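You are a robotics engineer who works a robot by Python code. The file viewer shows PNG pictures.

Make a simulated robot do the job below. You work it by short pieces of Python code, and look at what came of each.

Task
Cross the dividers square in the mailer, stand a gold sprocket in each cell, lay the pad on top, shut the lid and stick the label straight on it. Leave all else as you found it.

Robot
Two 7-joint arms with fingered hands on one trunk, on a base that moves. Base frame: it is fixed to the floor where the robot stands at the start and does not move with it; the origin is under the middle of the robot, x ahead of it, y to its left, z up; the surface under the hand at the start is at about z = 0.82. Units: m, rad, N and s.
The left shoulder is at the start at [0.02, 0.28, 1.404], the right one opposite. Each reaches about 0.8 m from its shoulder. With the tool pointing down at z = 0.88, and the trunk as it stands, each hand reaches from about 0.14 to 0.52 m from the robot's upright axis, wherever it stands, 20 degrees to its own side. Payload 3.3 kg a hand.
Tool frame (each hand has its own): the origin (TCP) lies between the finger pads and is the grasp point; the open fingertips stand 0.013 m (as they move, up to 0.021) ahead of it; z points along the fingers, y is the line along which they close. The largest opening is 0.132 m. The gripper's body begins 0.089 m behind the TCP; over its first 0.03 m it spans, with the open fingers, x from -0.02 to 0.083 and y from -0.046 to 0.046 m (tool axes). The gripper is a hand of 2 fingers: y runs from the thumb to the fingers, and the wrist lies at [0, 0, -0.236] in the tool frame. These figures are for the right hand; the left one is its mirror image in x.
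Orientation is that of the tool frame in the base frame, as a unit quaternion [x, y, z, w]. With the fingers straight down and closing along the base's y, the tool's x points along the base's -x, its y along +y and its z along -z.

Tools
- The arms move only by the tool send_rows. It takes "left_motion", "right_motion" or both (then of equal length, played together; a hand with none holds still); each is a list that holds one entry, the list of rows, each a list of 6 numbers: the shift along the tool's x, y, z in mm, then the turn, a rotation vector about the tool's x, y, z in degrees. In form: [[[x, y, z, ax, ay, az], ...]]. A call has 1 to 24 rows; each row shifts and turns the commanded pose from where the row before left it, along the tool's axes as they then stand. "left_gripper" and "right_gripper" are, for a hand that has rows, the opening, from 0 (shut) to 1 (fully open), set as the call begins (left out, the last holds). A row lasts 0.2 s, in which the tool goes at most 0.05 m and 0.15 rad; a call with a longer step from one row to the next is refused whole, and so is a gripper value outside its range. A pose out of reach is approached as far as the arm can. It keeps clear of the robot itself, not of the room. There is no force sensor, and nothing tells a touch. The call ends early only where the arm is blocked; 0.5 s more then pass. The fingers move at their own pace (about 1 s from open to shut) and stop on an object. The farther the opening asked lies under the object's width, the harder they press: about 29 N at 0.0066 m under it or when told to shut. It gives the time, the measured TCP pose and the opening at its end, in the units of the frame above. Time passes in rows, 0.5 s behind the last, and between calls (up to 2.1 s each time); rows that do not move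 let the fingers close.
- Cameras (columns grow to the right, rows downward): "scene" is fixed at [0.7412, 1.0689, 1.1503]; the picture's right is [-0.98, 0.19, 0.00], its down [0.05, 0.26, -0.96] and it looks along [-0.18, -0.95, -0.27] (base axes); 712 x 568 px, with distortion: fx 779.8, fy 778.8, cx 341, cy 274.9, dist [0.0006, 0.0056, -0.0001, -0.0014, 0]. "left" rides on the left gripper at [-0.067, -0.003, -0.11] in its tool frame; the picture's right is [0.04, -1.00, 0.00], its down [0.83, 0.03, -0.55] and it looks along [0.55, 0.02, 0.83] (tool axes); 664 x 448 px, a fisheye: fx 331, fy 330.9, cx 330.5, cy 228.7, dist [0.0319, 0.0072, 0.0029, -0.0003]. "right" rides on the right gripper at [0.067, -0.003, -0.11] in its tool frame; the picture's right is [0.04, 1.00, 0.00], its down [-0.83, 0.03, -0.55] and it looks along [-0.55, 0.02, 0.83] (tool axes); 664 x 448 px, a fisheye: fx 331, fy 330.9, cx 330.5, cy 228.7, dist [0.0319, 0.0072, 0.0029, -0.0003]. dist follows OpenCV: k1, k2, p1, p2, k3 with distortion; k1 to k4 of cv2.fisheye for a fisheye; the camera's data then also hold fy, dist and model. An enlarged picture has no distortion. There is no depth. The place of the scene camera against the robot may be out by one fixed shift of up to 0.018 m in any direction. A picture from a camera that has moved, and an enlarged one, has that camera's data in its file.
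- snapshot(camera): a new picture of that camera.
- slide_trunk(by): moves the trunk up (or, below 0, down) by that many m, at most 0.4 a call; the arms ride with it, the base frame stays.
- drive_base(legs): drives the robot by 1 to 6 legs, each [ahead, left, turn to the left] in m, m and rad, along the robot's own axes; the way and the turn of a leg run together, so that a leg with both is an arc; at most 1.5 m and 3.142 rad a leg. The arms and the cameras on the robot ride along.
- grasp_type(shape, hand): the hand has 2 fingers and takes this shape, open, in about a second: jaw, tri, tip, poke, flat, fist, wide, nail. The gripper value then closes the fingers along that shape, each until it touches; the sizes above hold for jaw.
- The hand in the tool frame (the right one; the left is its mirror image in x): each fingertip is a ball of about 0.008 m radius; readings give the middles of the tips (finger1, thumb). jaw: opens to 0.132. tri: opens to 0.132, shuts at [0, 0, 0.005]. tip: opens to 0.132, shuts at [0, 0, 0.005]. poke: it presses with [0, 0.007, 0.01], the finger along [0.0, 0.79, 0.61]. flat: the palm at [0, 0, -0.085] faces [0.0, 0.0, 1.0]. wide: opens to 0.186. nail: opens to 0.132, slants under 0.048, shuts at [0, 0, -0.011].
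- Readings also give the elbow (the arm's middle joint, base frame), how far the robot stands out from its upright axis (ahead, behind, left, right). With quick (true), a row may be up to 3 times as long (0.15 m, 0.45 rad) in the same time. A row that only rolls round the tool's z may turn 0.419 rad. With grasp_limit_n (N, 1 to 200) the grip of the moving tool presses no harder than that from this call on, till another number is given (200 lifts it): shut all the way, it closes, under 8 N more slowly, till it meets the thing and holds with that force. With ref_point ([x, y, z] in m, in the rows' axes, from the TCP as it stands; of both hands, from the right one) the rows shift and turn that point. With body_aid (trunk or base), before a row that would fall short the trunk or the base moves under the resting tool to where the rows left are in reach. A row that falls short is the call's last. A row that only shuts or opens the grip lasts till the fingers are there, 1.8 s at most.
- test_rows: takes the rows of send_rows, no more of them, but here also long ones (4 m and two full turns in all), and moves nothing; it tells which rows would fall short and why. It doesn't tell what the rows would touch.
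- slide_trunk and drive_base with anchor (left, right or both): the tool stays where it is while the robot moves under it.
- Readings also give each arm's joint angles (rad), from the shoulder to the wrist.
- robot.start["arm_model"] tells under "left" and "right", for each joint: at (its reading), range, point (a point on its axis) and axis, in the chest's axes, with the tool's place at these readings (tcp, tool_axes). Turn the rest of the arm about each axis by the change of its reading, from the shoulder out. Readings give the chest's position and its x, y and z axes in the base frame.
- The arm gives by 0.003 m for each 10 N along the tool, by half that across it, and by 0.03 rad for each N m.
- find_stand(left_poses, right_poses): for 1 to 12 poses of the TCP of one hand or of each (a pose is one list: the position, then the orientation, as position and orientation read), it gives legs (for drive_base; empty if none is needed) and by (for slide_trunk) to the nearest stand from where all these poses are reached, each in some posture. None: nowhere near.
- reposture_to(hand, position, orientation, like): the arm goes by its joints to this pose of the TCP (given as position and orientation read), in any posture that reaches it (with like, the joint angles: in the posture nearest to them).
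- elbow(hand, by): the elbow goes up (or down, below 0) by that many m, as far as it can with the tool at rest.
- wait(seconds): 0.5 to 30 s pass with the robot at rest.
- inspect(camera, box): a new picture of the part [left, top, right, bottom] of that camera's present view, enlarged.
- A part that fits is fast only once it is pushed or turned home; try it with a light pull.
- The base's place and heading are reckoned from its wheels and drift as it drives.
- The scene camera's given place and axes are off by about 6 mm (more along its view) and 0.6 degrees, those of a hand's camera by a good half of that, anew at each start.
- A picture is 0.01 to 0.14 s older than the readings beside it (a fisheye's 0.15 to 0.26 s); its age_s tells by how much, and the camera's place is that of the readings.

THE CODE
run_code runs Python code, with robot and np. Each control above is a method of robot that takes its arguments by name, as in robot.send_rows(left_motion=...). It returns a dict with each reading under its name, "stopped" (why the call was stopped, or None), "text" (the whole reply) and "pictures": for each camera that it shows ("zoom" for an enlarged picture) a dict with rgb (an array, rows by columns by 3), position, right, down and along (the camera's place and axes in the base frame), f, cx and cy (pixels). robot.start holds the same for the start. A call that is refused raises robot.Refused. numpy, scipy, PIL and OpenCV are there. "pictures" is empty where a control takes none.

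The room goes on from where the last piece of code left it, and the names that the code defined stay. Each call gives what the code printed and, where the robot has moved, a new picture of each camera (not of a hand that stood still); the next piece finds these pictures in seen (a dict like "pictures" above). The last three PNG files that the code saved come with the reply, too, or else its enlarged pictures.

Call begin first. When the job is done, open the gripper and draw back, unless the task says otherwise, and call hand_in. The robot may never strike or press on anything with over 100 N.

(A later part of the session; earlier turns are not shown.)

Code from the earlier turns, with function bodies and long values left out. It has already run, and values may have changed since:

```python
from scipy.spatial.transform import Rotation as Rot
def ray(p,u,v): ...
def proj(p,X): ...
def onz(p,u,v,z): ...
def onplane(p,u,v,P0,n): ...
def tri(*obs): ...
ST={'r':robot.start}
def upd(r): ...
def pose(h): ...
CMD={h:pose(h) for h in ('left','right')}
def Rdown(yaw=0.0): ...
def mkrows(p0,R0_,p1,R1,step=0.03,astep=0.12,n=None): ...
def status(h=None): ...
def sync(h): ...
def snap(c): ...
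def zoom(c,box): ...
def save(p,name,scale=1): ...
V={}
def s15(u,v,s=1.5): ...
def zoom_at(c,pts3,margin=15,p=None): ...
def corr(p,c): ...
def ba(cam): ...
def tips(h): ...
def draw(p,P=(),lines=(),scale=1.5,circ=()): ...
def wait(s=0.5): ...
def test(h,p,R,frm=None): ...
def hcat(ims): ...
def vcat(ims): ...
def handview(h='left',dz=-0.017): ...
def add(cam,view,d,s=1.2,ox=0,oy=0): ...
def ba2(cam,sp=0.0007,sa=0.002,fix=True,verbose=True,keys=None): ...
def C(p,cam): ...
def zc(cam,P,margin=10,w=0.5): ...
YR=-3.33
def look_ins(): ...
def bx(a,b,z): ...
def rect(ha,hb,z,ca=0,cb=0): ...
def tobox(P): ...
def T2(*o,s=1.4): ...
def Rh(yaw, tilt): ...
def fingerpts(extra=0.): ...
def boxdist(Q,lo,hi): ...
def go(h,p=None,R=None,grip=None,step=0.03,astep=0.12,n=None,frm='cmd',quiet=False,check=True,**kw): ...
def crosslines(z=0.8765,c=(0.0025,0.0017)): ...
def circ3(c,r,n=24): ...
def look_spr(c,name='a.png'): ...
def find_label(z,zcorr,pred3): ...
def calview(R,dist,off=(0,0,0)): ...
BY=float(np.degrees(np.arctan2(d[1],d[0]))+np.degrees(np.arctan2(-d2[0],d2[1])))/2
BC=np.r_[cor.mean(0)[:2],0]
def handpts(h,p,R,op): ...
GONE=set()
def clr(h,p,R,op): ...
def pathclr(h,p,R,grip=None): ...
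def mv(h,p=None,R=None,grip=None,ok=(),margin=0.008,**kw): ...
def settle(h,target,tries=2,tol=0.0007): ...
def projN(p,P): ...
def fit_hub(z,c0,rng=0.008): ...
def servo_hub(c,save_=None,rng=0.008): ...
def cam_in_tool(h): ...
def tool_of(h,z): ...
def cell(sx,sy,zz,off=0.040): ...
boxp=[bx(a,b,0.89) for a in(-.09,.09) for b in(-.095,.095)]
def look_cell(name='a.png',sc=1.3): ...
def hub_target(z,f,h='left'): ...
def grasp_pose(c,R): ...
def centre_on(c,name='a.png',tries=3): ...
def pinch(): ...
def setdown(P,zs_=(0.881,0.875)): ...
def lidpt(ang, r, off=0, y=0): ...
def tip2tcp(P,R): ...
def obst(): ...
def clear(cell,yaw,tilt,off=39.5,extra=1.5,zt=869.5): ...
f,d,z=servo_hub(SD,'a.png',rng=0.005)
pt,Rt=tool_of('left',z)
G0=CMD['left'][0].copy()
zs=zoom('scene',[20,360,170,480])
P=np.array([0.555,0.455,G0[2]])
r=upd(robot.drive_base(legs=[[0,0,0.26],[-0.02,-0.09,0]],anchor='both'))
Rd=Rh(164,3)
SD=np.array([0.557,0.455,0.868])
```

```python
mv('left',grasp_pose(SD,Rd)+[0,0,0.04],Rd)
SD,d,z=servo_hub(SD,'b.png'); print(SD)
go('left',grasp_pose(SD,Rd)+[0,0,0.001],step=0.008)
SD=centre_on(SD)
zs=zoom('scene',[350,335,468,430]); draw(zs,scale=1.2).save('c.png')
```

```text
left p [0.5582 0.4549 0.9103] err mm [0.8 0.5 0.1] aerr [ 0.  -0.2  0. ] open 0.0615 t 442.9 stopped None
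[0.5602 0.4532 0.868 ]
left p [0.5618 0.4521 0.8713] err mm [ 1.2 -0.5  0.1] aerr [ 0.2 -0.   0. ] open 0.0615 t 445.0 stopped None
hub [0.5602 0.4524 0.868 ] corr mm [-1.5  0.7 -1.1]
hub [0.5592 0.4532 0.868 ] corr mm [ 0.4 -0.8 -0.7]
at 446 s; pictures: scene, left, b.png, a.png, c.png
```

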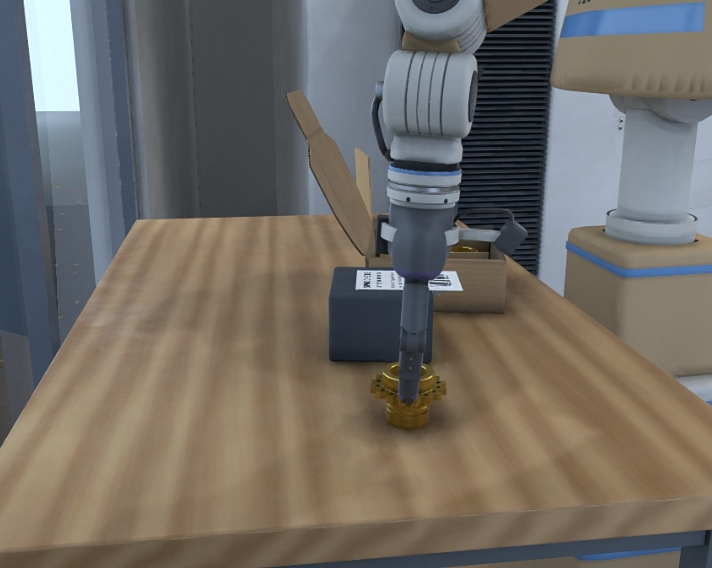

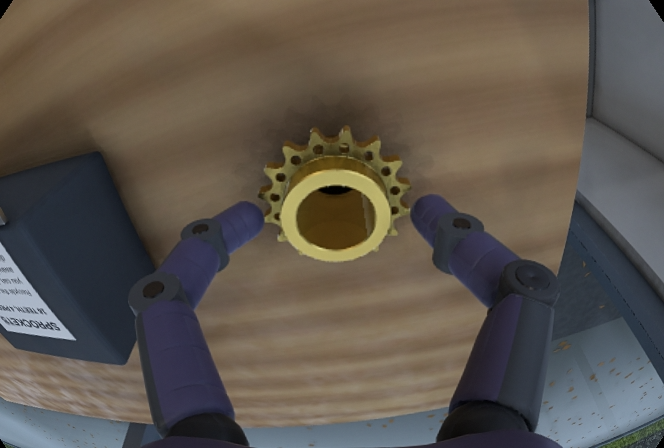

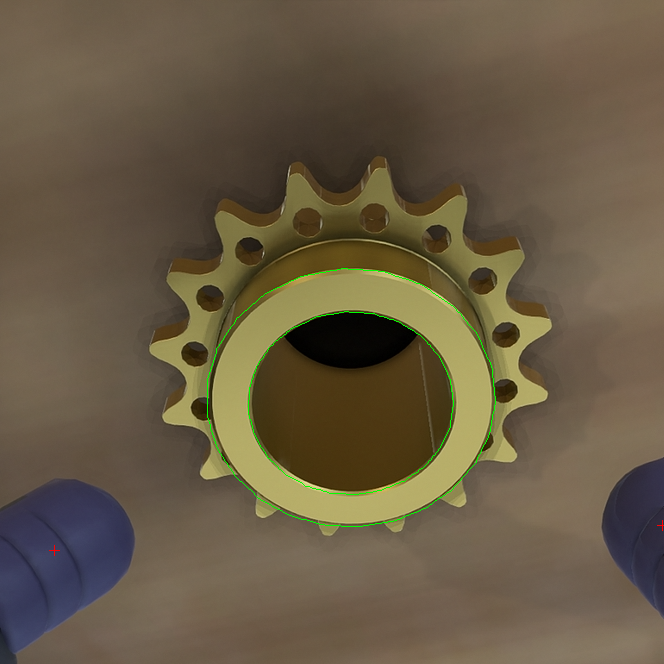

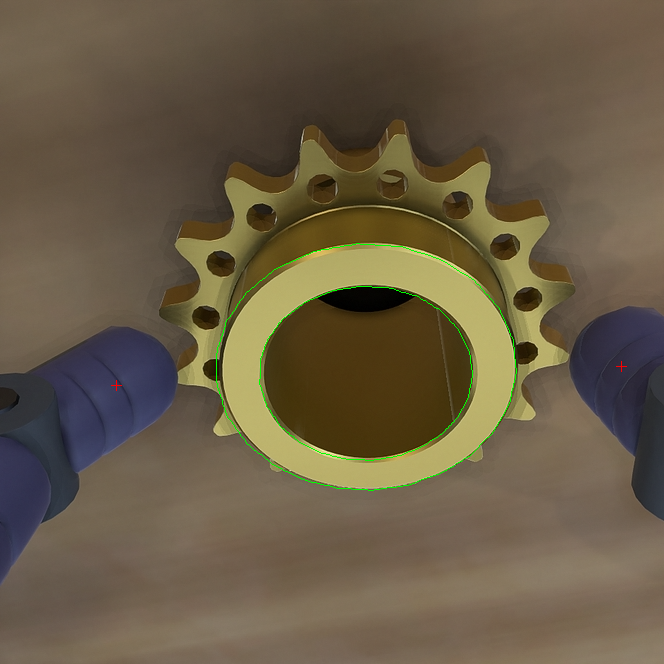

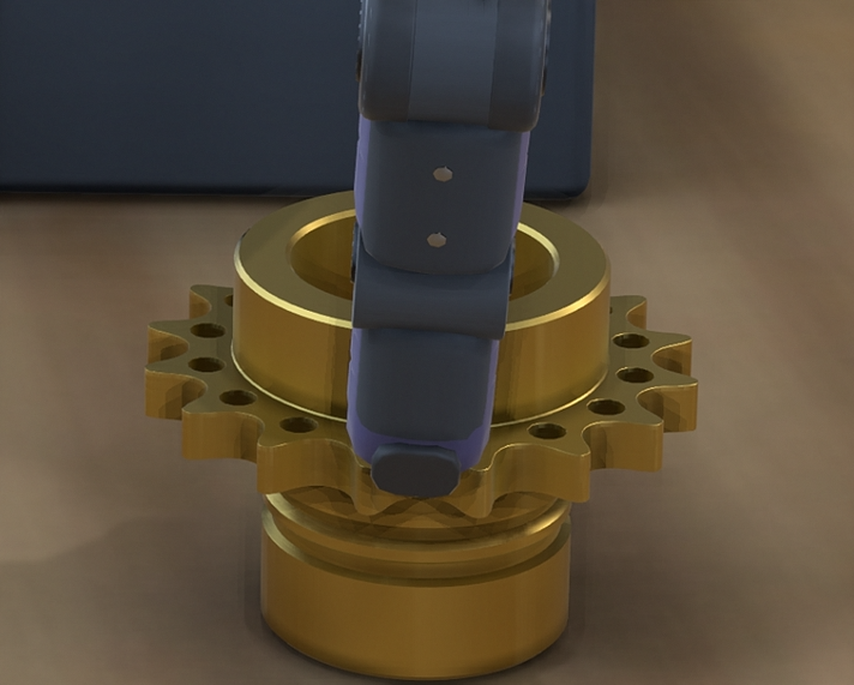

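```python
pinch()
assert ST['r']['left_opening']>0.037
G0=CMD['left'][0].copy(); print(pose('left')[0])
go('left',G0+[0,0,0.02],step=0.005)
go('left',G0+[-0.03,0.0,0.10],step=0.015)
mv('left',[0.41,0.32,0.975],Rh(145,3),step=0.02)
R4=Rh(135+BY,3)
mv('left',cell(0,1,0.975),R4,step=0.02)
CC=np.array([0.0015,0.0008])
T4=cell(1,1,0,0.0395)-R4.apply([0,0,0.005])*[1,1,0]
mv('left',T4+[0,0,0.95],step=0.015)
z=look_cell()
zs=zoom('scene',[350,170,480,274]); draw(zs,scale=1.2).save('b.png')
```

```text
0.0412
0.0402 [[-0.0004, 0.0291, 0.0053], [0.0002, -0.0281, 0.0051]]
[0.5594 0.4542 0.8704]
left p [0.5596 0.4548 0.8903] err mm [ 0.3  1.6 -0.3] aerr [ 0.2 -0.   0. ] open 0.0399 t 451.8 stopped None
left p [0.5282 0.4532 0.9691] err mm [-1.1 -0.  -1.5] aerr [ 0.2 -0.   0. ] open 0.0398 t 453.6 stopped None
left p [0.4085 0.3209 0.9745] err mm [-1.5  0.9 -0.5] aerr [0.3 0.2 0.1] open 0.0399 t 456.0 stopped None
left p [0.4287 0.1174 0.9741] err mm [-0.7  1.9 -0.9] aerr [ 0.1  0.  -0. ] open 0.0399 t 459.4 stopped None
left p [0.4653 0.1047 0.9502] err mm [-1.9  1.   0.2] aerr [ 0.1 -0.1  0.1] open 0.0395 t 460.6 stopped None
at 461 s; pictures: scene, left, a.png, b.png
```

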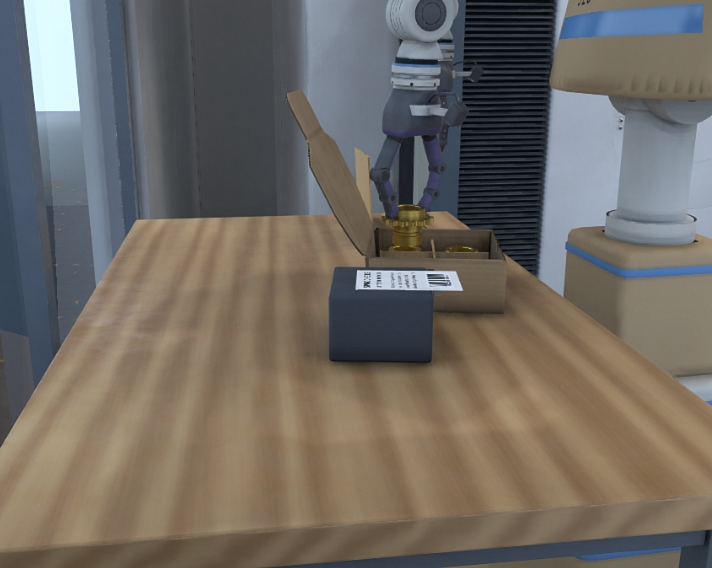

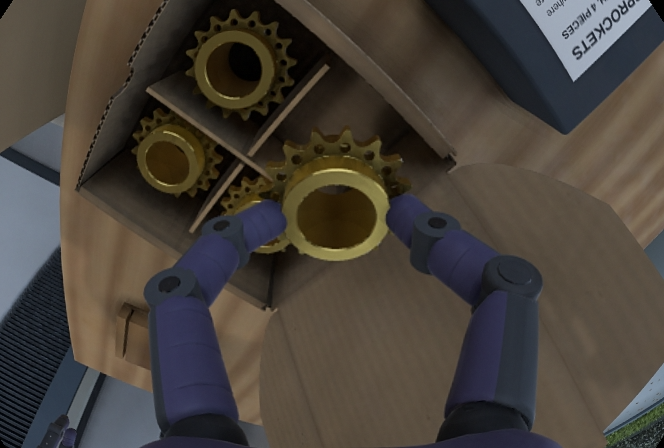

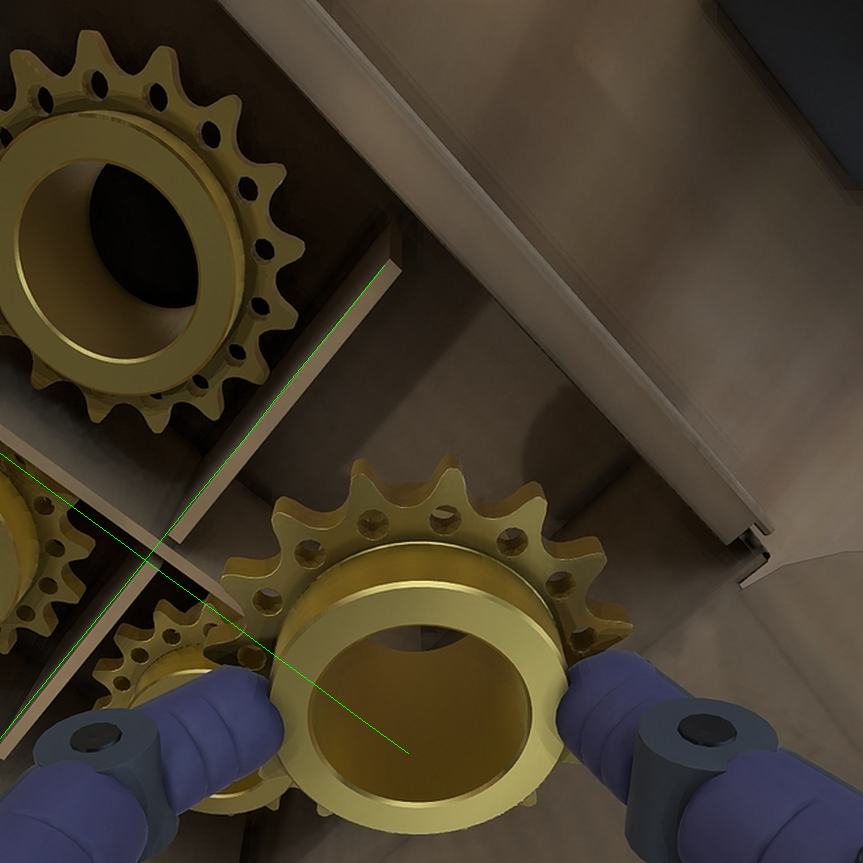

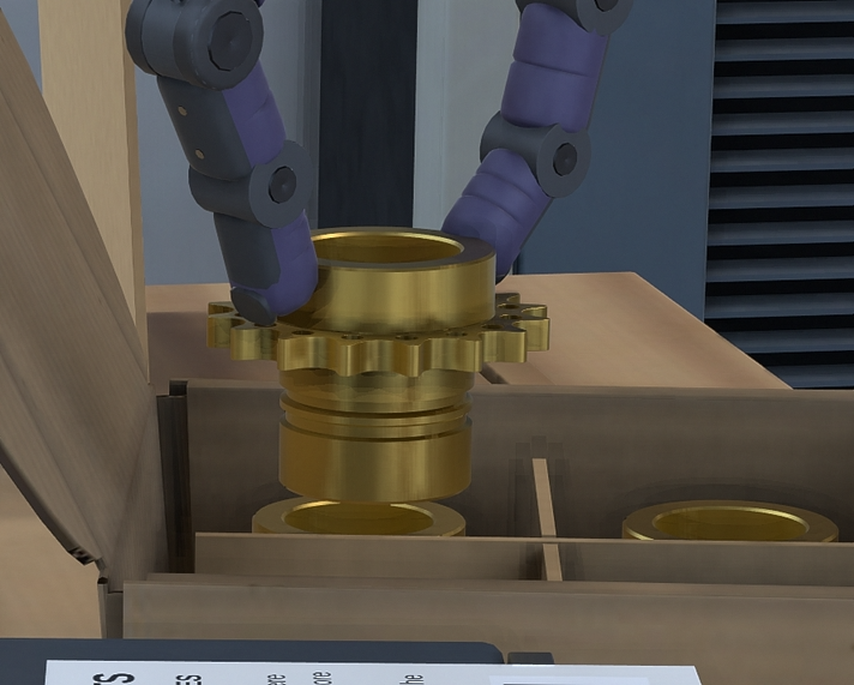

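```python
cc=onz(z,*s15(163,546,1.3),0.879); print(tobox(cc),tobox(onz(z,*s15(394,265,1.3),0.879)))
BC=BC+(cc-bx(CC[0],CC[1],0.879))*[1,1,0]
T4=cell(1,1,0,0.0395)-R4.apply([0,0,0.005])*[1,1,0]+(bx(0.001,0,0)-bx(0,0,0))
go('left',T4+[0,0,0.925],step=0.01)
go('left',T4+[0,0,0.899],step=0.007)
z=look_cell()
zs=zoom('scene',[350,190,480,294]); draw(zs,scale=1.2).save('b.png')
```

```text
[0.0024 0.006  0.879 ] [0.0026 0.0769 0.879 ]
left p [0.4701 0.1086 0.9228] err mm [-0.4  0.4 -2.2] aerr [ 0.1 -0.1 -0.1] open 0.0395 t 462.0 stopped None
left p [0.4703 0.1091 0.8974] err mm [-0.2  0.9 -1.6] aerr [ 0.1 -0.1 -0.1] open 0.0395 t 463.3 stopped None
at 464 s; pictures: scene, left, a.png, b.png
```

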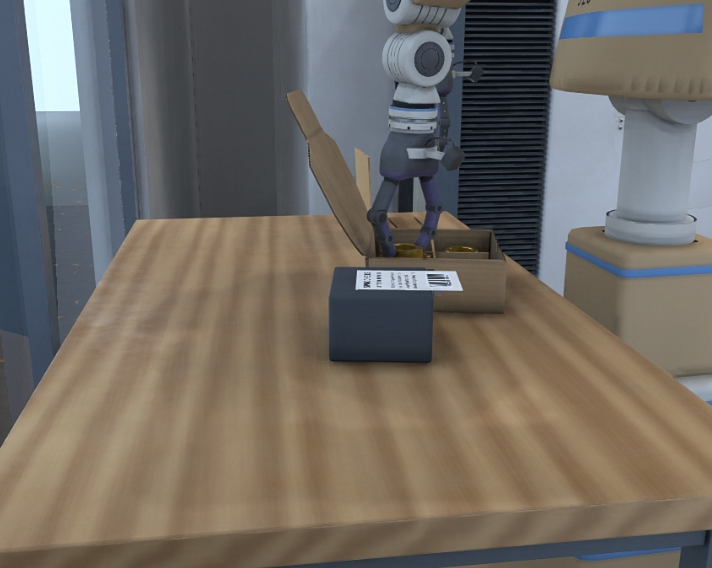

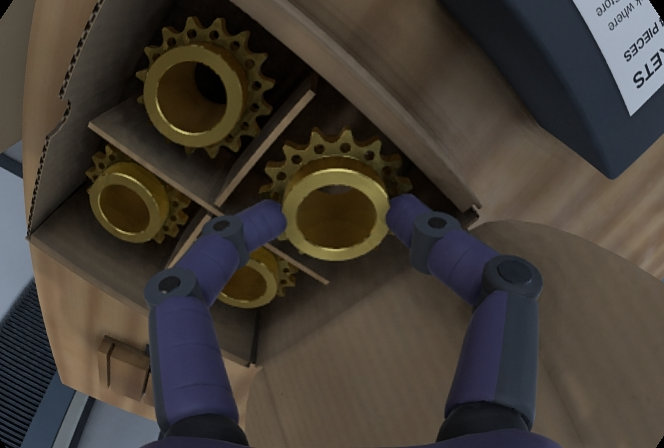

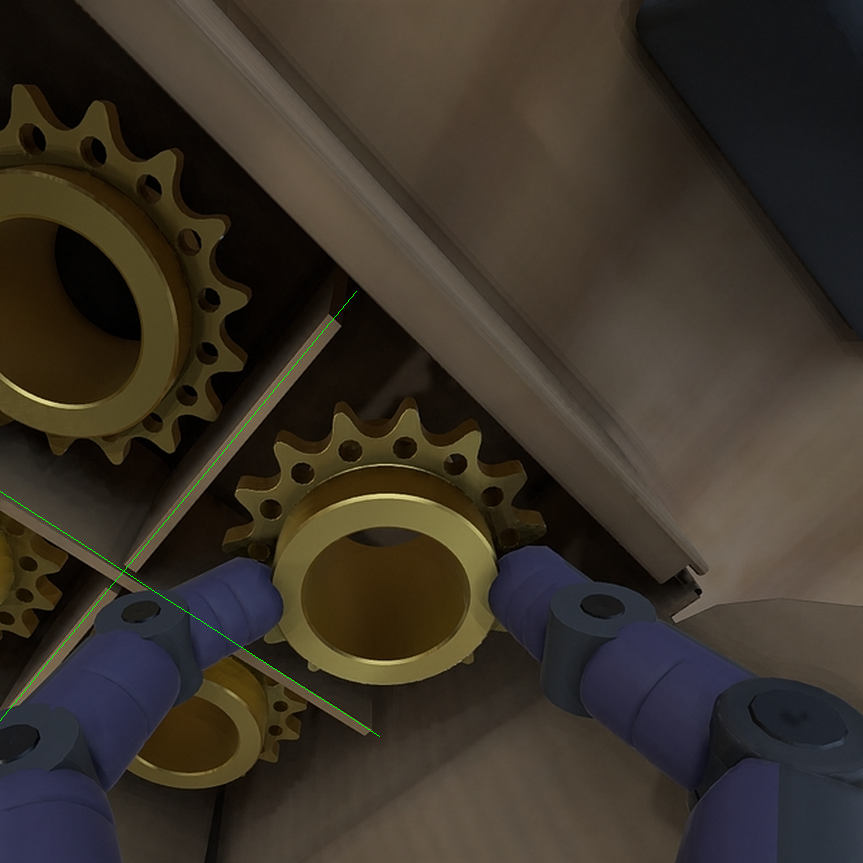

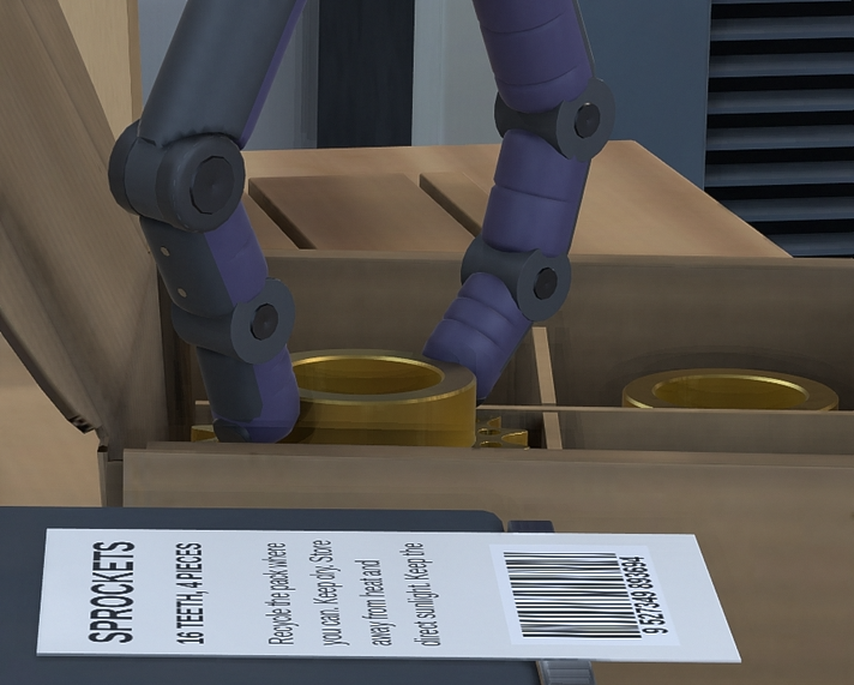

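```python
dd=bx(0,-0.002,0)-bx(0,0,0); BC=BC+dd; T4=T4+dd
go('left',T4+[0,0,0.897],n=1)
setdown(T4,zs_=(0.881,0.875))
mv('left',bx(-0.06,0.0,1.0),Rdown(180+BY),astep=0.14,grip=1.0,grasp_limit_n=200)
z=zc('left',boxp,margin=5); V['y6']=z
draw(z,lines=rect(0.083,0.083,0.891)+crosslines(0.879,CC),scale=1.4).save('b.png')
mv('left',bx(-0.01,0.05,1.0),Rdown(90+BY),astep=0.14)
z=zc('left',boxp,margin=5); V['y7']=z
draw(z,lines=rect(0.083,0.083,0.891)+crosslines(0.879,CC),scale=1.4).save('c.png')
```

```text
left p [0.4712 0.1068 0.8959] err mm [ 1.3  0.5 -1.1] aerr [ 0.1 -0.1 -0. ] open 0.0395 t 464.4 stopped None
left p [0.4705 0.1071 0.8788] err mm [ 0.6  0.8 -2.2] aerr [ 0.1 -0.1 -0. ] open 0.0395 t 465.4 stopped None
left p [0.4682 0.1065 0.8743] err mm [-1.7  0.2 -0.7] aerr [ 0.2 -0.2  0.2] open 0.0399 t 466.5 stopped None
left p [0.4682 0.1065 0.8743] err mm [-1.7  0.2 -0.7] aerr [ 0.2 -0.2  0.2] open 0.0399 t 467.0 stopped None
0.0483
left p [0.4693 0.1047 0.9593] err mm [-0.6 -1.6 -0.7] aerr [ 0.1 -0.4 -0. ] open 0.0483 t 472.0 stopped None
left p [0.3609 0.0961 1.0006] err mm [-0.   0.9  0.6] aerr [ 0.3 -0.6  0.1] open 0.1308 t 473.5 stopped None
left p [0.4219 0.1294 0.9983] err mm [-0.8 -0.2 -1.7] aerr [ 0.2  0.1 -0.4] open 0.1308 t 476.8 stopped None
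at 477 s; pictures: scene, left, a.png, b.png, c.png
```

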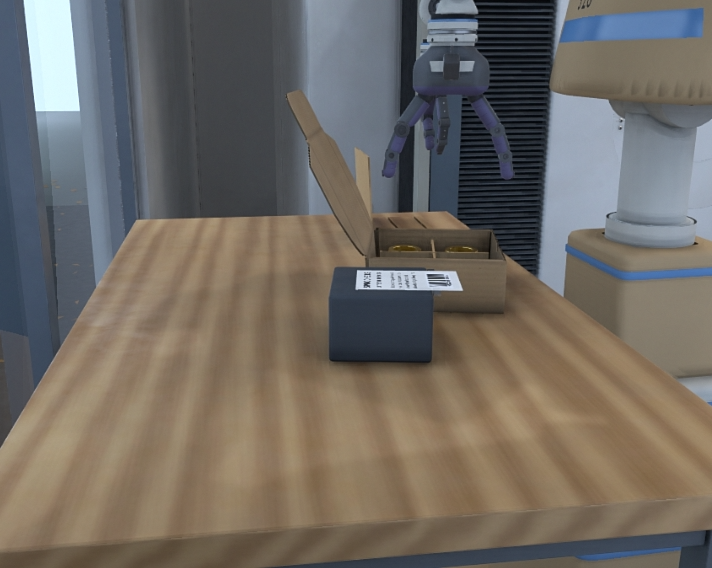

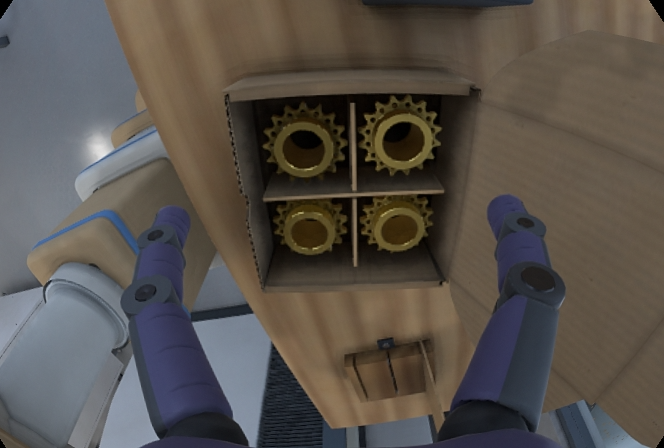

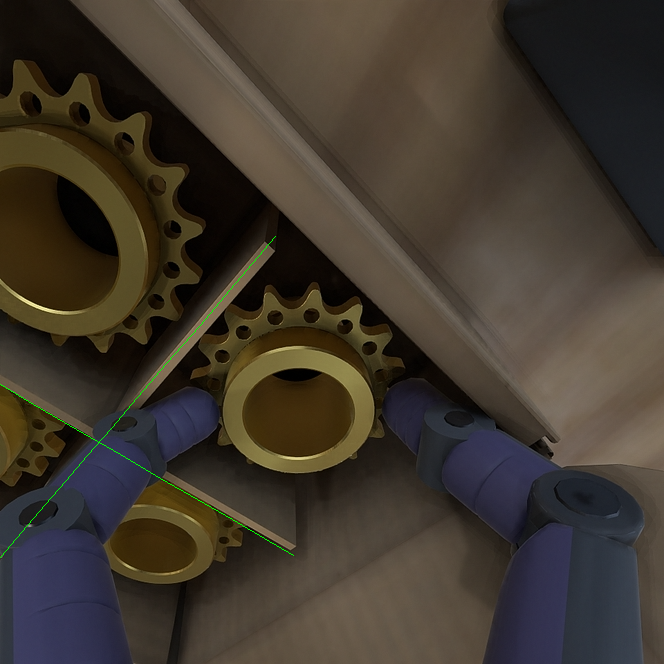

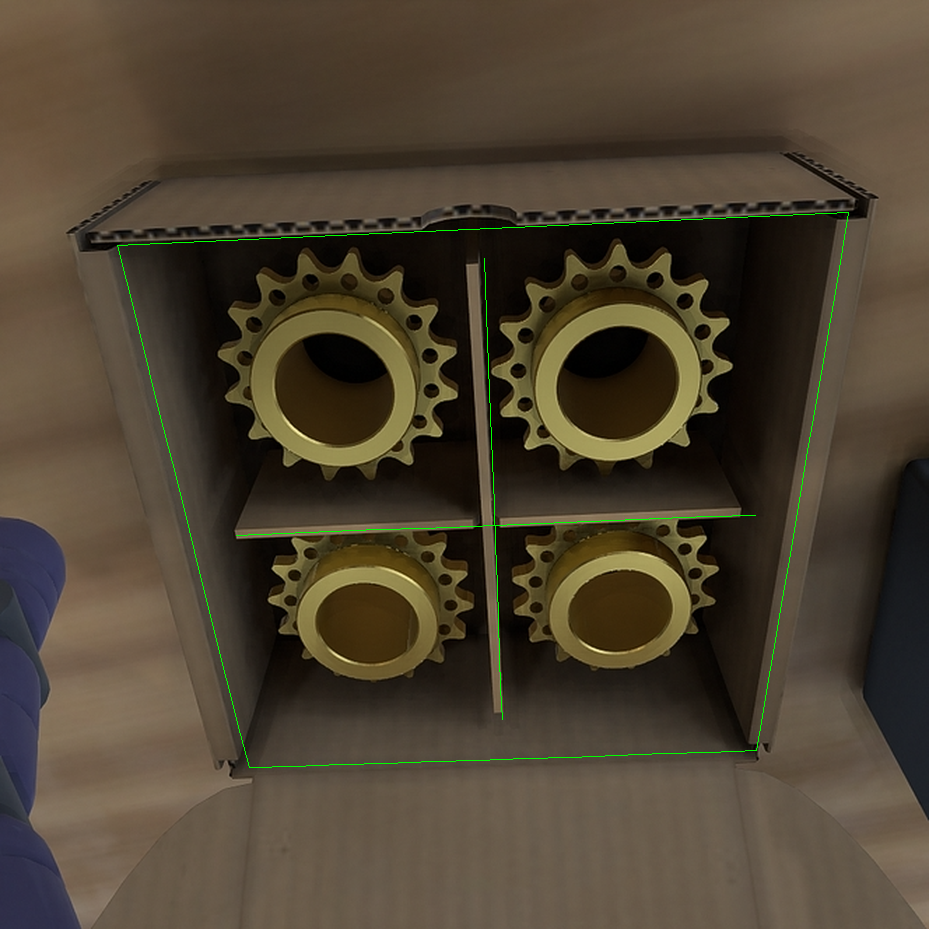

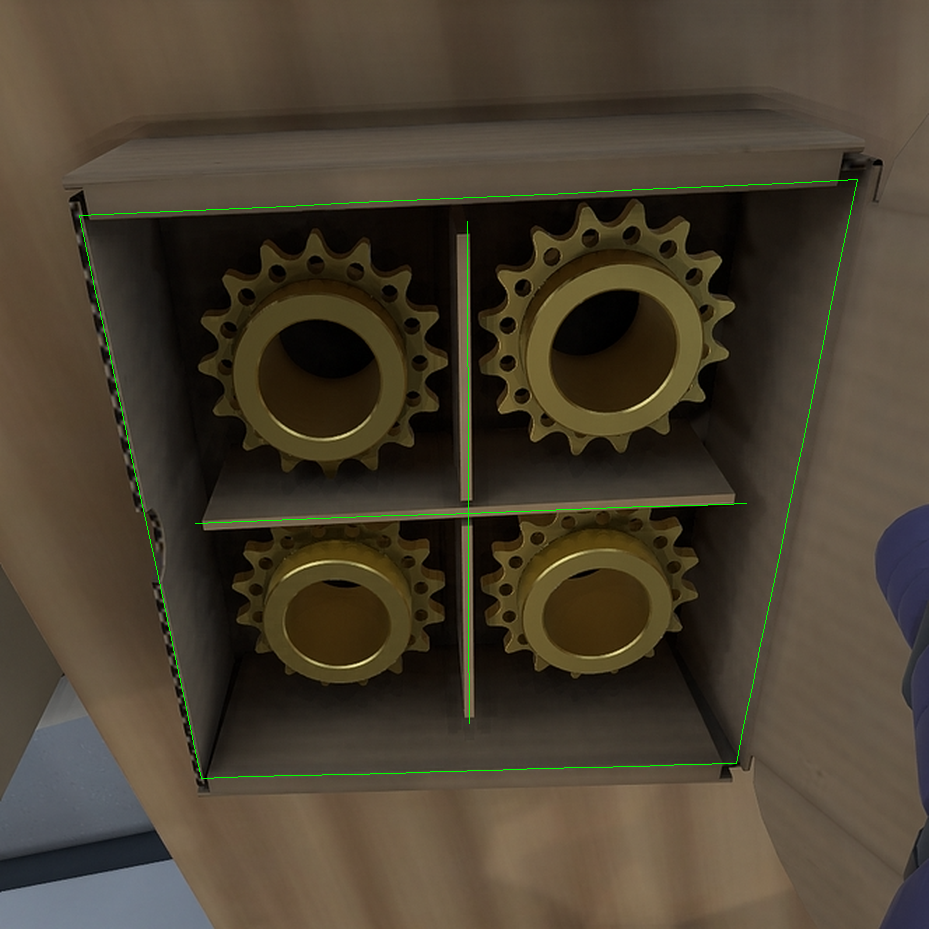

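```python
for k,o in {'A-':[('y7',470,717),('y6',236,535)],'A+':[('y7',463,234),('y6',741,512)],'Bfront':[('y7',204,526),('y6',473,264)],'Bback':[('y7',734,498),('y6',499,712)],
  'ft-':[('y7',197,796),('y6',66,235)],'ft+':[('y7',64,185),('y6',879,198)],'bt-':[('y7',733,781),('y6',219,768)],'bt+':[('y7',865,146),('y6',770,752)],'inf+':[('y7',89,219),('y6',838,219)],'inf-':[('y7',210,778),('y6',114,250)]}.items():
    P,e=T2(*o); print(k,tobox(P),e)
mv('left',[0.36,0.36,1.03],Rdown(90))
go('right',[0.36,-0.30,1.04],Rdown(0),grip=0.15,grasp_limit_n=200)
padtop=[[0.4377,-0.3462,0.975],[0.4466,-0.1971,0.975]]
mv('right',[0.43,-0.28,1.04],Rdown(90+YR),astep=0.145)
z=zc('right',padtop,margin=20); V['p1']=z
draw(z,tips('right'),lines=[padtop],scale=1.3).save('a.png')
def Rside(al,yaw=None): return Rot.from_euler('z',BY if yaw is None else yaw,degrees=True)*Rot.from_euler('x',90-al,degrees=True)*Rdown(0)
print(Rside(6).as_matrix())
test('right',bx(0.003,-0.11,0.897),Rside(6),frm=(np.array([0.36,-0.22,1.03]),Rdown(BY))) if False else None
print(robot.find_stand(right_poses=[list(bx(0.003,-0.11,0.897))+list(Rside(6).as_quat())])['text'])
test('right',bx(0.003,-0.11,0.897),Rside(6))
```

```text
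A- [ 0.0024 -0.0748  0.8759] [0.0008, 0.0008]
A+ [0.001  0.0723 0.8771] [0.0006, 0.0006]
Bfront [-0.0718 -0.002   0.8761] [0.0003, 0.0003]
Bback [0.0745 0.0004 0.8763] [0.0009, 0.0009]
ft- [-0.0861 -0.0943  0.8883] [0.0011, 0.0011]
ft+ [-0.0854  0.0893  0.89  ] [0.0003, 0.0003]
bt- [ 0.0848 -0.0937  0.8882] [0.0005, 0.0005]
bt+ [0.0845 0.0886 0.8894] [0.0008, 0.0008]
inf+ [-0.0815  0.0817  0.889 ] [0.0003, 0.0003]
inf- [-0.0813 -0.0853  0.8882] [0.0002, 0.0002]
left p [0.3585 0.3609 1.0296] err mm [-1.5  0.9 -0.4] aerr [ 0.2 -0.  -0.2] open 0.1308 t 480.2 stopped None
right p [ 0.3583 -0.2988  1.037 ] err mm [-1.7  1.2 -3. ] aerr [ 0.1 -0.1  0. ] open 0.0204 t 482.0 stopped None
right p [ 0.4295 -0.2805  1.0384] err mm [-0.5 -0.5 -1.6] aerr [-0.1  0.2  0. ] open 0.0204 t 484.6 stopped None
[[-0.9618  0.0286  0.2721]
 [ 0.2736  0.1005  0.9566]
 [ 0.      0.9945 -0.1045]]
legs: []
by: 0.0
right [ 0.3914 -0.0279  0.897 ] every row is in reach
at 485 s; pictures: scene, right, left, a.png
```

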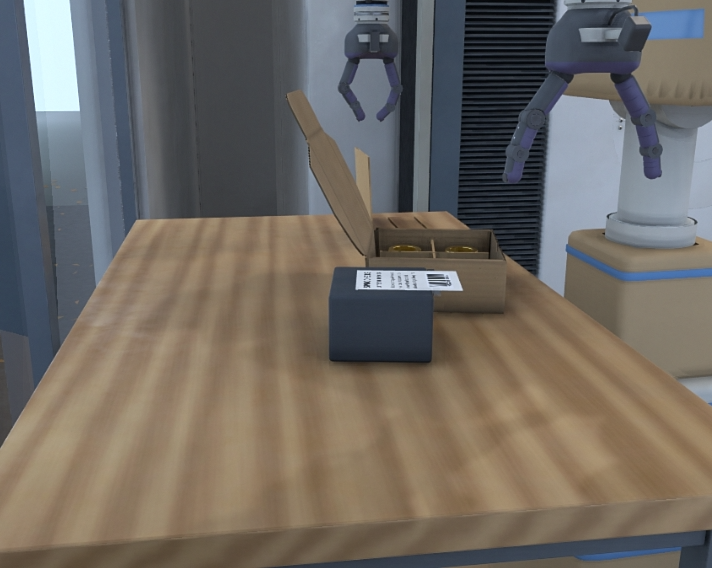

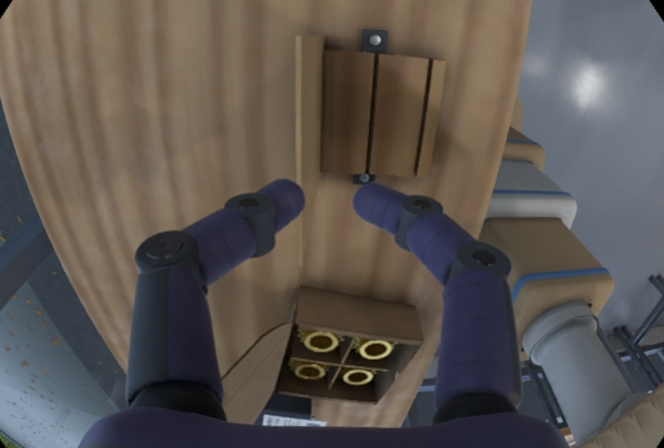

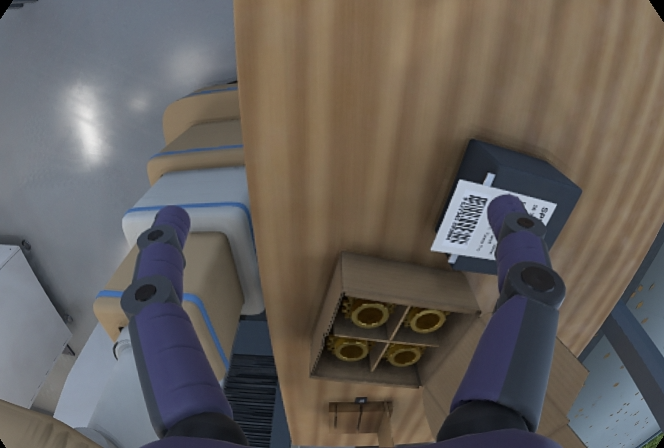

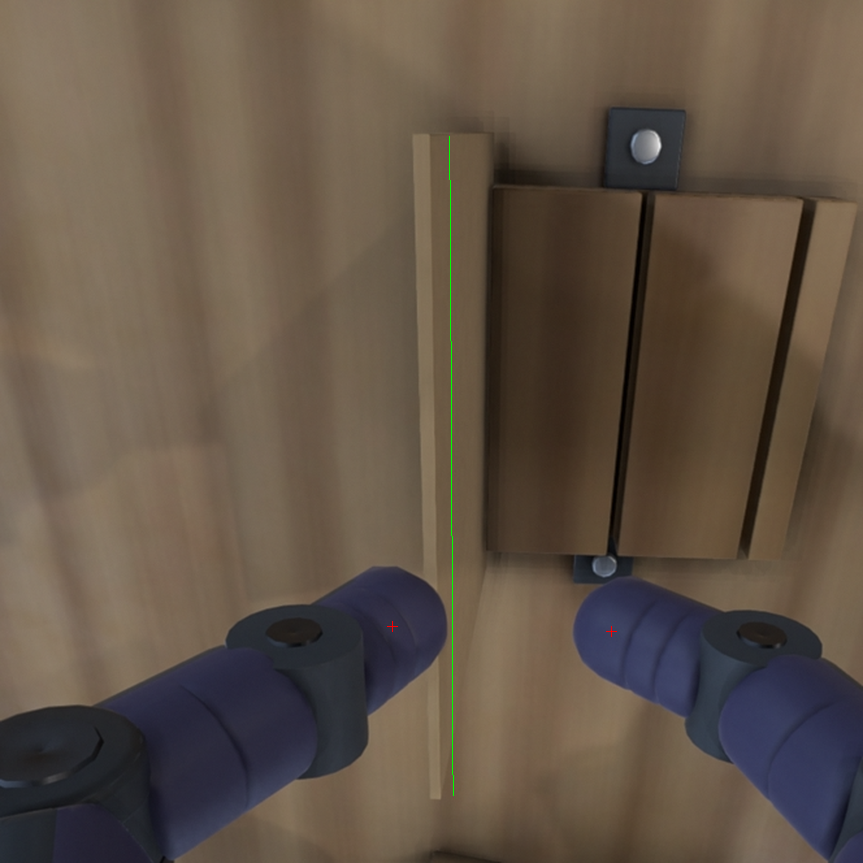

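```python
BC=bx(-0.0005,-0.0023,0); CC=np.array([0.002,0.001])
e1=onz(z,*s15(422,134,1.3),0.975); e2=onz(z,*s15(436,798,1.3),0.975); print(e1,e2,np.linalg.norm(e2-e1))
PC=(e1+e2)/2; py=np.degrees(np.arctan2(-(e2-e1)[0],(e2-e1)[1])); print(PC,py)
go('right',PC+[0,0,0.025],Rdown(90+py),step=0.015)
go('right',PC+[0,0,-0.006],step=0.008)
z=zc('right',[e1,e2],margin=10); draw(z,tips('right'),scale=1.0).save('a.png')
go('right',grip=0.0,n=3,grasp_limit_n=28); wait(0.5); print(ST['r']['right_opening'],ST['r']['right_fingertips'])
go('right',PC+[0,0,0.02],step=0.005)
go('right',PC+[0,0,0.05],step=0.01)
zs=zoom('scene',[300,80,460,260]); draw(zs,scale=1.2).save('b.png')
```

```text
[ 0.4426 -0.3467  0.975 ] [ 0.4513 -0.1965  0.975 ] 0.15047273226121857
[ 0.4469 -0.2716  0.975 ] -3.3227551810787475
right p [ 0.4474 -0.2713  0.9995] err mm [ 0.5  0.3 -0.5] aerr [-0.2  0.  -0.4] open 0.0204 t 486.3 stopped None
right p [ 0.4472 -0.2705  0.9686] err mm [ 0.3  1.1 -0.4] aerr [-0.2  0.  -0.2] open 0.0204 t 487.6 stopped None
right p [ 0.4473 -0.2702  0.9682] err mm [ 0.4  1.4 -0.8] aerr [-0.2  0.  -0.2] open 0.0011 t 489.9 stopped None
0.0011 [[-0.0006, 0.0056, 0.0038], [0.0001, -0.0058, 0.0032]]
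right p [ 0.4467 -0.2702  0.9937] err mm [-0.2  1.4 -1.3] aerr [-0.1 -0.1 -0.2] open 0.0012 t 492.1 stopped None
right p [ 0.4468 -0.2712  1.0251] err mm [-0.1  0.4  0.1] aerr [-0.1 -0.1 -0.2] open 0.0012 t 493.0 stopped None
at 493 s; pictures: scene, right, a.png, b.png
```

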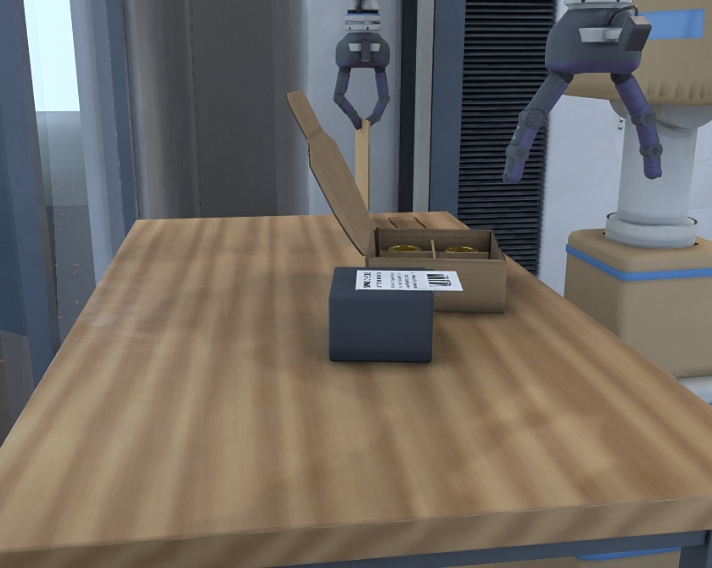

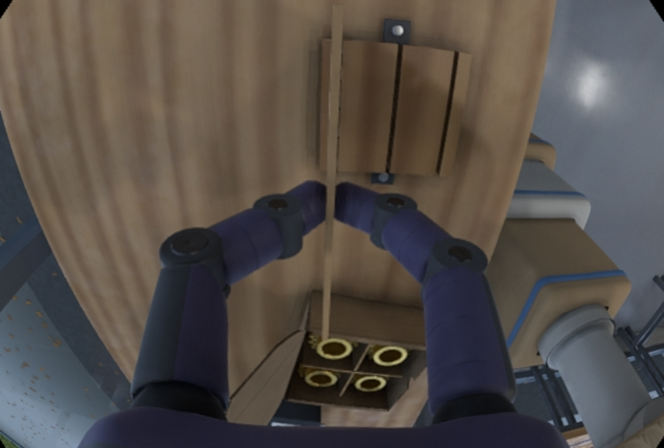

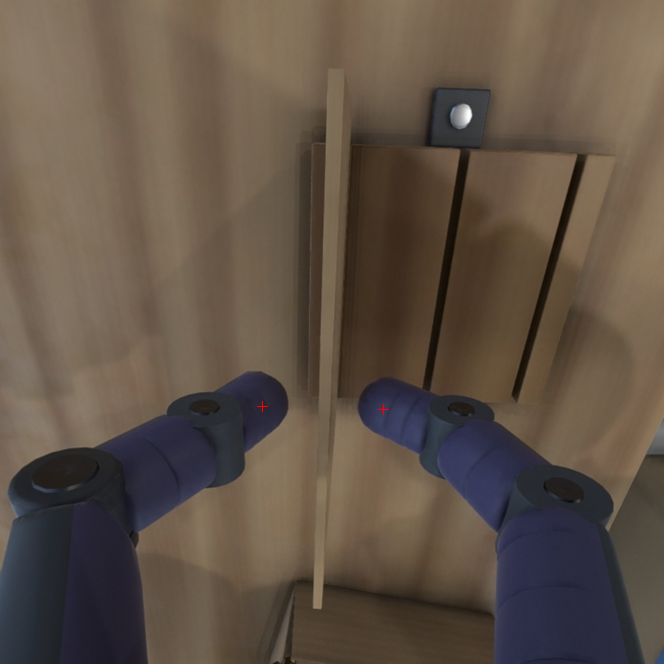

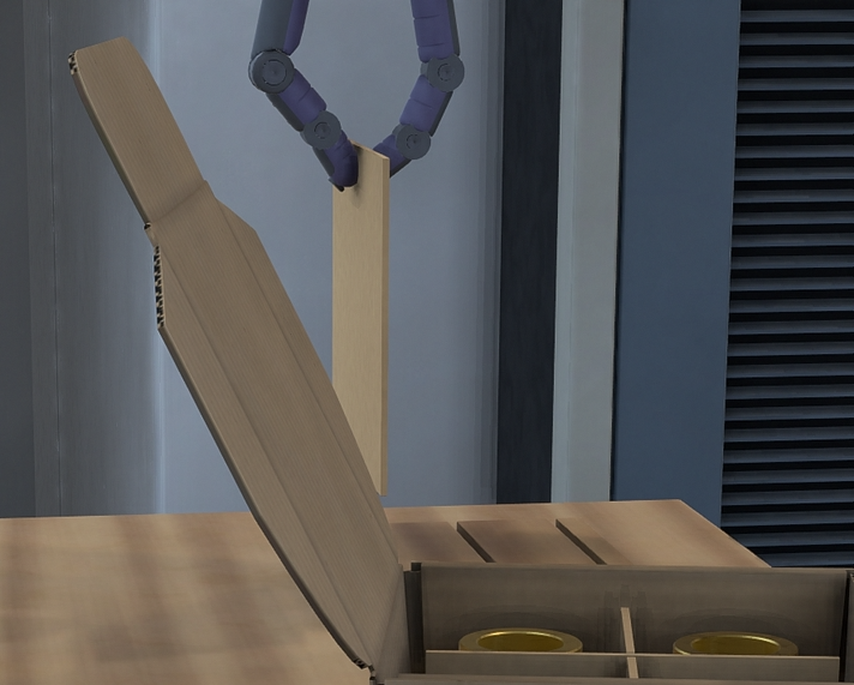

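```python
GONE.add('pad')
mv('right',bx(0.02,-0.30,1.03),Rdown(BY),astep=0.1,step=0.015)
mv('right',bx(0.005,-0.27,1.02),Rside(45),astep=0.07,step=0.015)
mv('right',bx(0.0,-0.24,0.96),Rside(6),astep=0.07,step=0.015)
print(ST['r']['text'])
mv('left',bx(-0.01,0.10,1.04),Rdown(90+BY))
def padcorners(h='right'):
    p,R=pose(h); return [p+R.apply([x,0,zz]) for x,zz in ((0.0745,-0.007),(-0.0745,-0.007),(-0.0745,0.142),(0.0745,0.142))]
def loop(P): return [(P[i],P[(i+1)%len(P)]) for i in range(len(P))]
z=zc('left',padcorners()+boxp,margin=5)
draw(z,lines=loop(padcorners())+rect(0.083,0.083,0.890),scale=1.4).save('a.png')
```

```text
right p [ 0.3537 -0.2167  1.029 ] err mm [-1.   0.6 -1. ] aerr [ 0.2 -0.   0. ] open 0.0012 t 497.1 stopped None
right p [ 0.3495 -0.1845  1.0188] err mm [ 1.  -0.1 -1.2] aerr [0.4 0.2 0. ] open 0.0013 t 500.0 stopped None
right p [ 0.3522 -0.1535  0.9593] err mm [ 0.3  0.6 -0.7] aerr [ 0.  -0.   0.1] open 0.0014 t 502.4 stopped None
time_s: 502.4
left_position: [0.3586, 0.3604, 1.0297]
left_orientation: [-0.706, 0.708, 0.001, 0.001]
left_opening: 0.1308
left_shape: jaw
left_fingertips: [[-0.0002, 0.0732, 0.0052], [-0.0003, -0.0743, 0.0036]]
left_joint angles: [2.194, 0.885, -2.227, 2.342, -1.203, 0.161, -0.208]
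left_elbow: [0.2679, 0.5306, 1.4046]
right_position: [0.3522, -0.1535, 0.9593]
right_orientation: [0.102, 0.736, 0.663, 0.092]
right_opening: 0.0014
right_shape: jaw
right_fingertips: [[-0.0006, 0.0056, 0.0038], [0.0001, -0.0058, 0.0032]]
right_joint angles: [0.871, 1.147, -2.108, 1.758, 0.576, 0.716, 0.848]
right_elbow: [0.1882, -0.496, 1.1981]
right joints allow a turn about the tool's z of: [2.269, -4.014]
trunk travel left (down, up): [-0.583, 0.178]
robot x, y, heading: [0.0707, 0.0366, -0.001]
stands out: [0.372, 0.307, 0.562, 0.606]
chest position: [0.0736, 0.0387, 1.3005]
chest axes: [[1.0, -0.0026, -0.0092], [0.0026, 1.0, 0.0004], [0.0092, -0.0004, 1.0]]
left p [0.4342 0.1739 1.0375] err mm [-1.1 -1.7 -2.5] aerr [ 0.1 -0.1  0.2] open 0.1308 t 504.3 stopped None
at 505 s; pictures: scene, right, left, a.png
```

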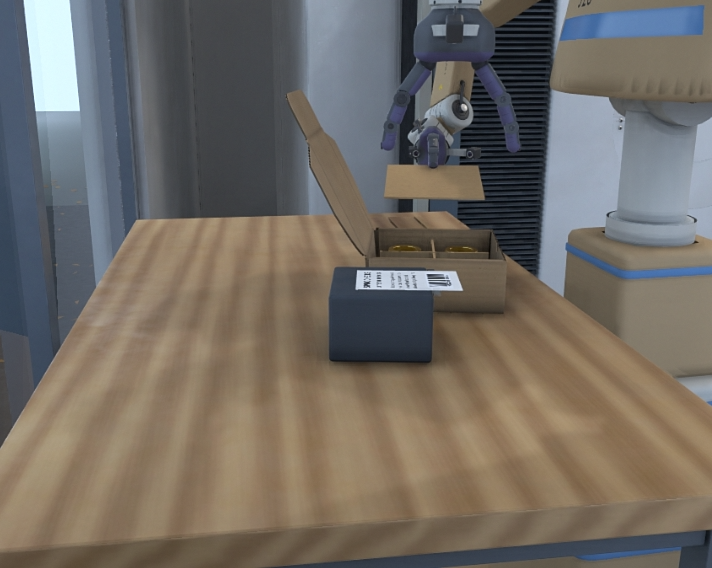

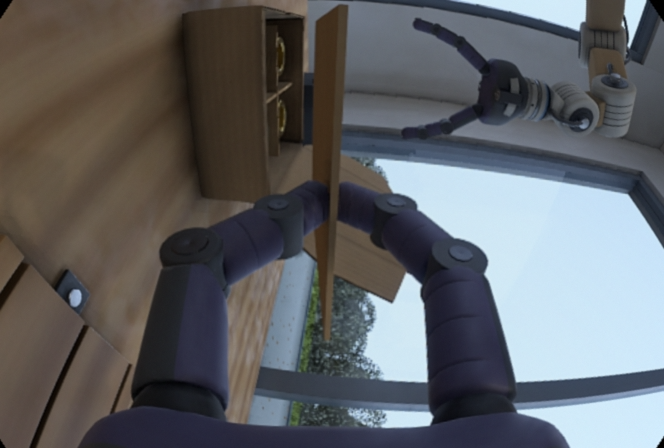

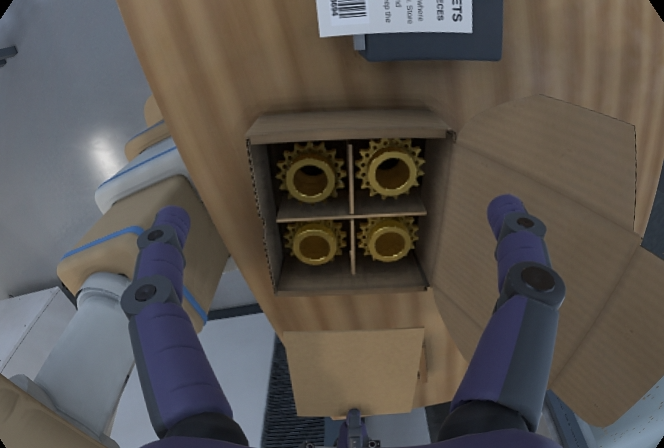

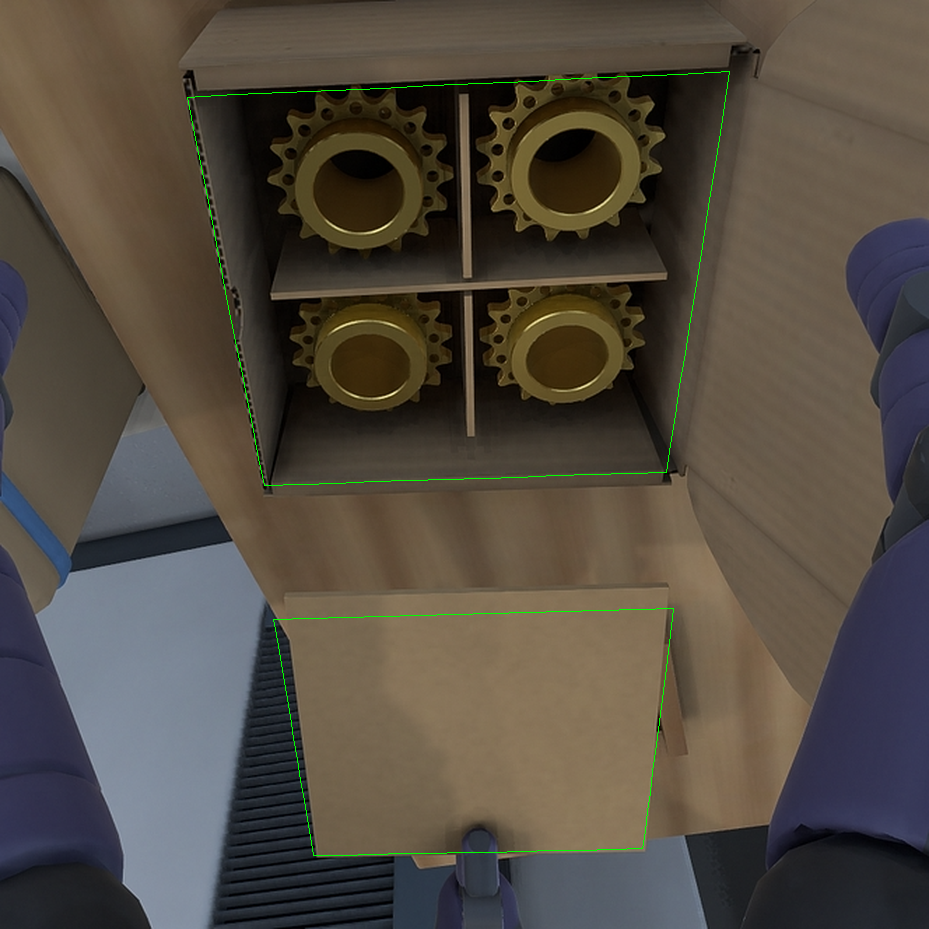

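```python
go('right',bx(0.002,-0.112,0.955),Rside(4),step=0.015)
go('right',bx(0.002,-0.112,0.912),step=0.008)
z=zc('left',padcorners()+boxp,margin=5)
draw(z,lines=rect(0.083,0.083,0.890),scale=1.4).save('a.png')
zs=zoom('scene',[350,180,520,316]); draw(zs,scale=1.3).save('b.png')
```

```text
right p [ 0.3881 -0.0312  0.9534] err mm [-0.7  0.4 -1.6] aerr [-0.1 -0.   0.1] open 0.0014 t 506.9 stopped None
right p [ 0.388  -0.031   0.9123] err mm [-0.8  0.6  0.3] aerr [-0.1 -0.   0.1] open 0.0014 t 509.1 stopped None
at 510 s; pictures: scene, right, a.png, b.png
```

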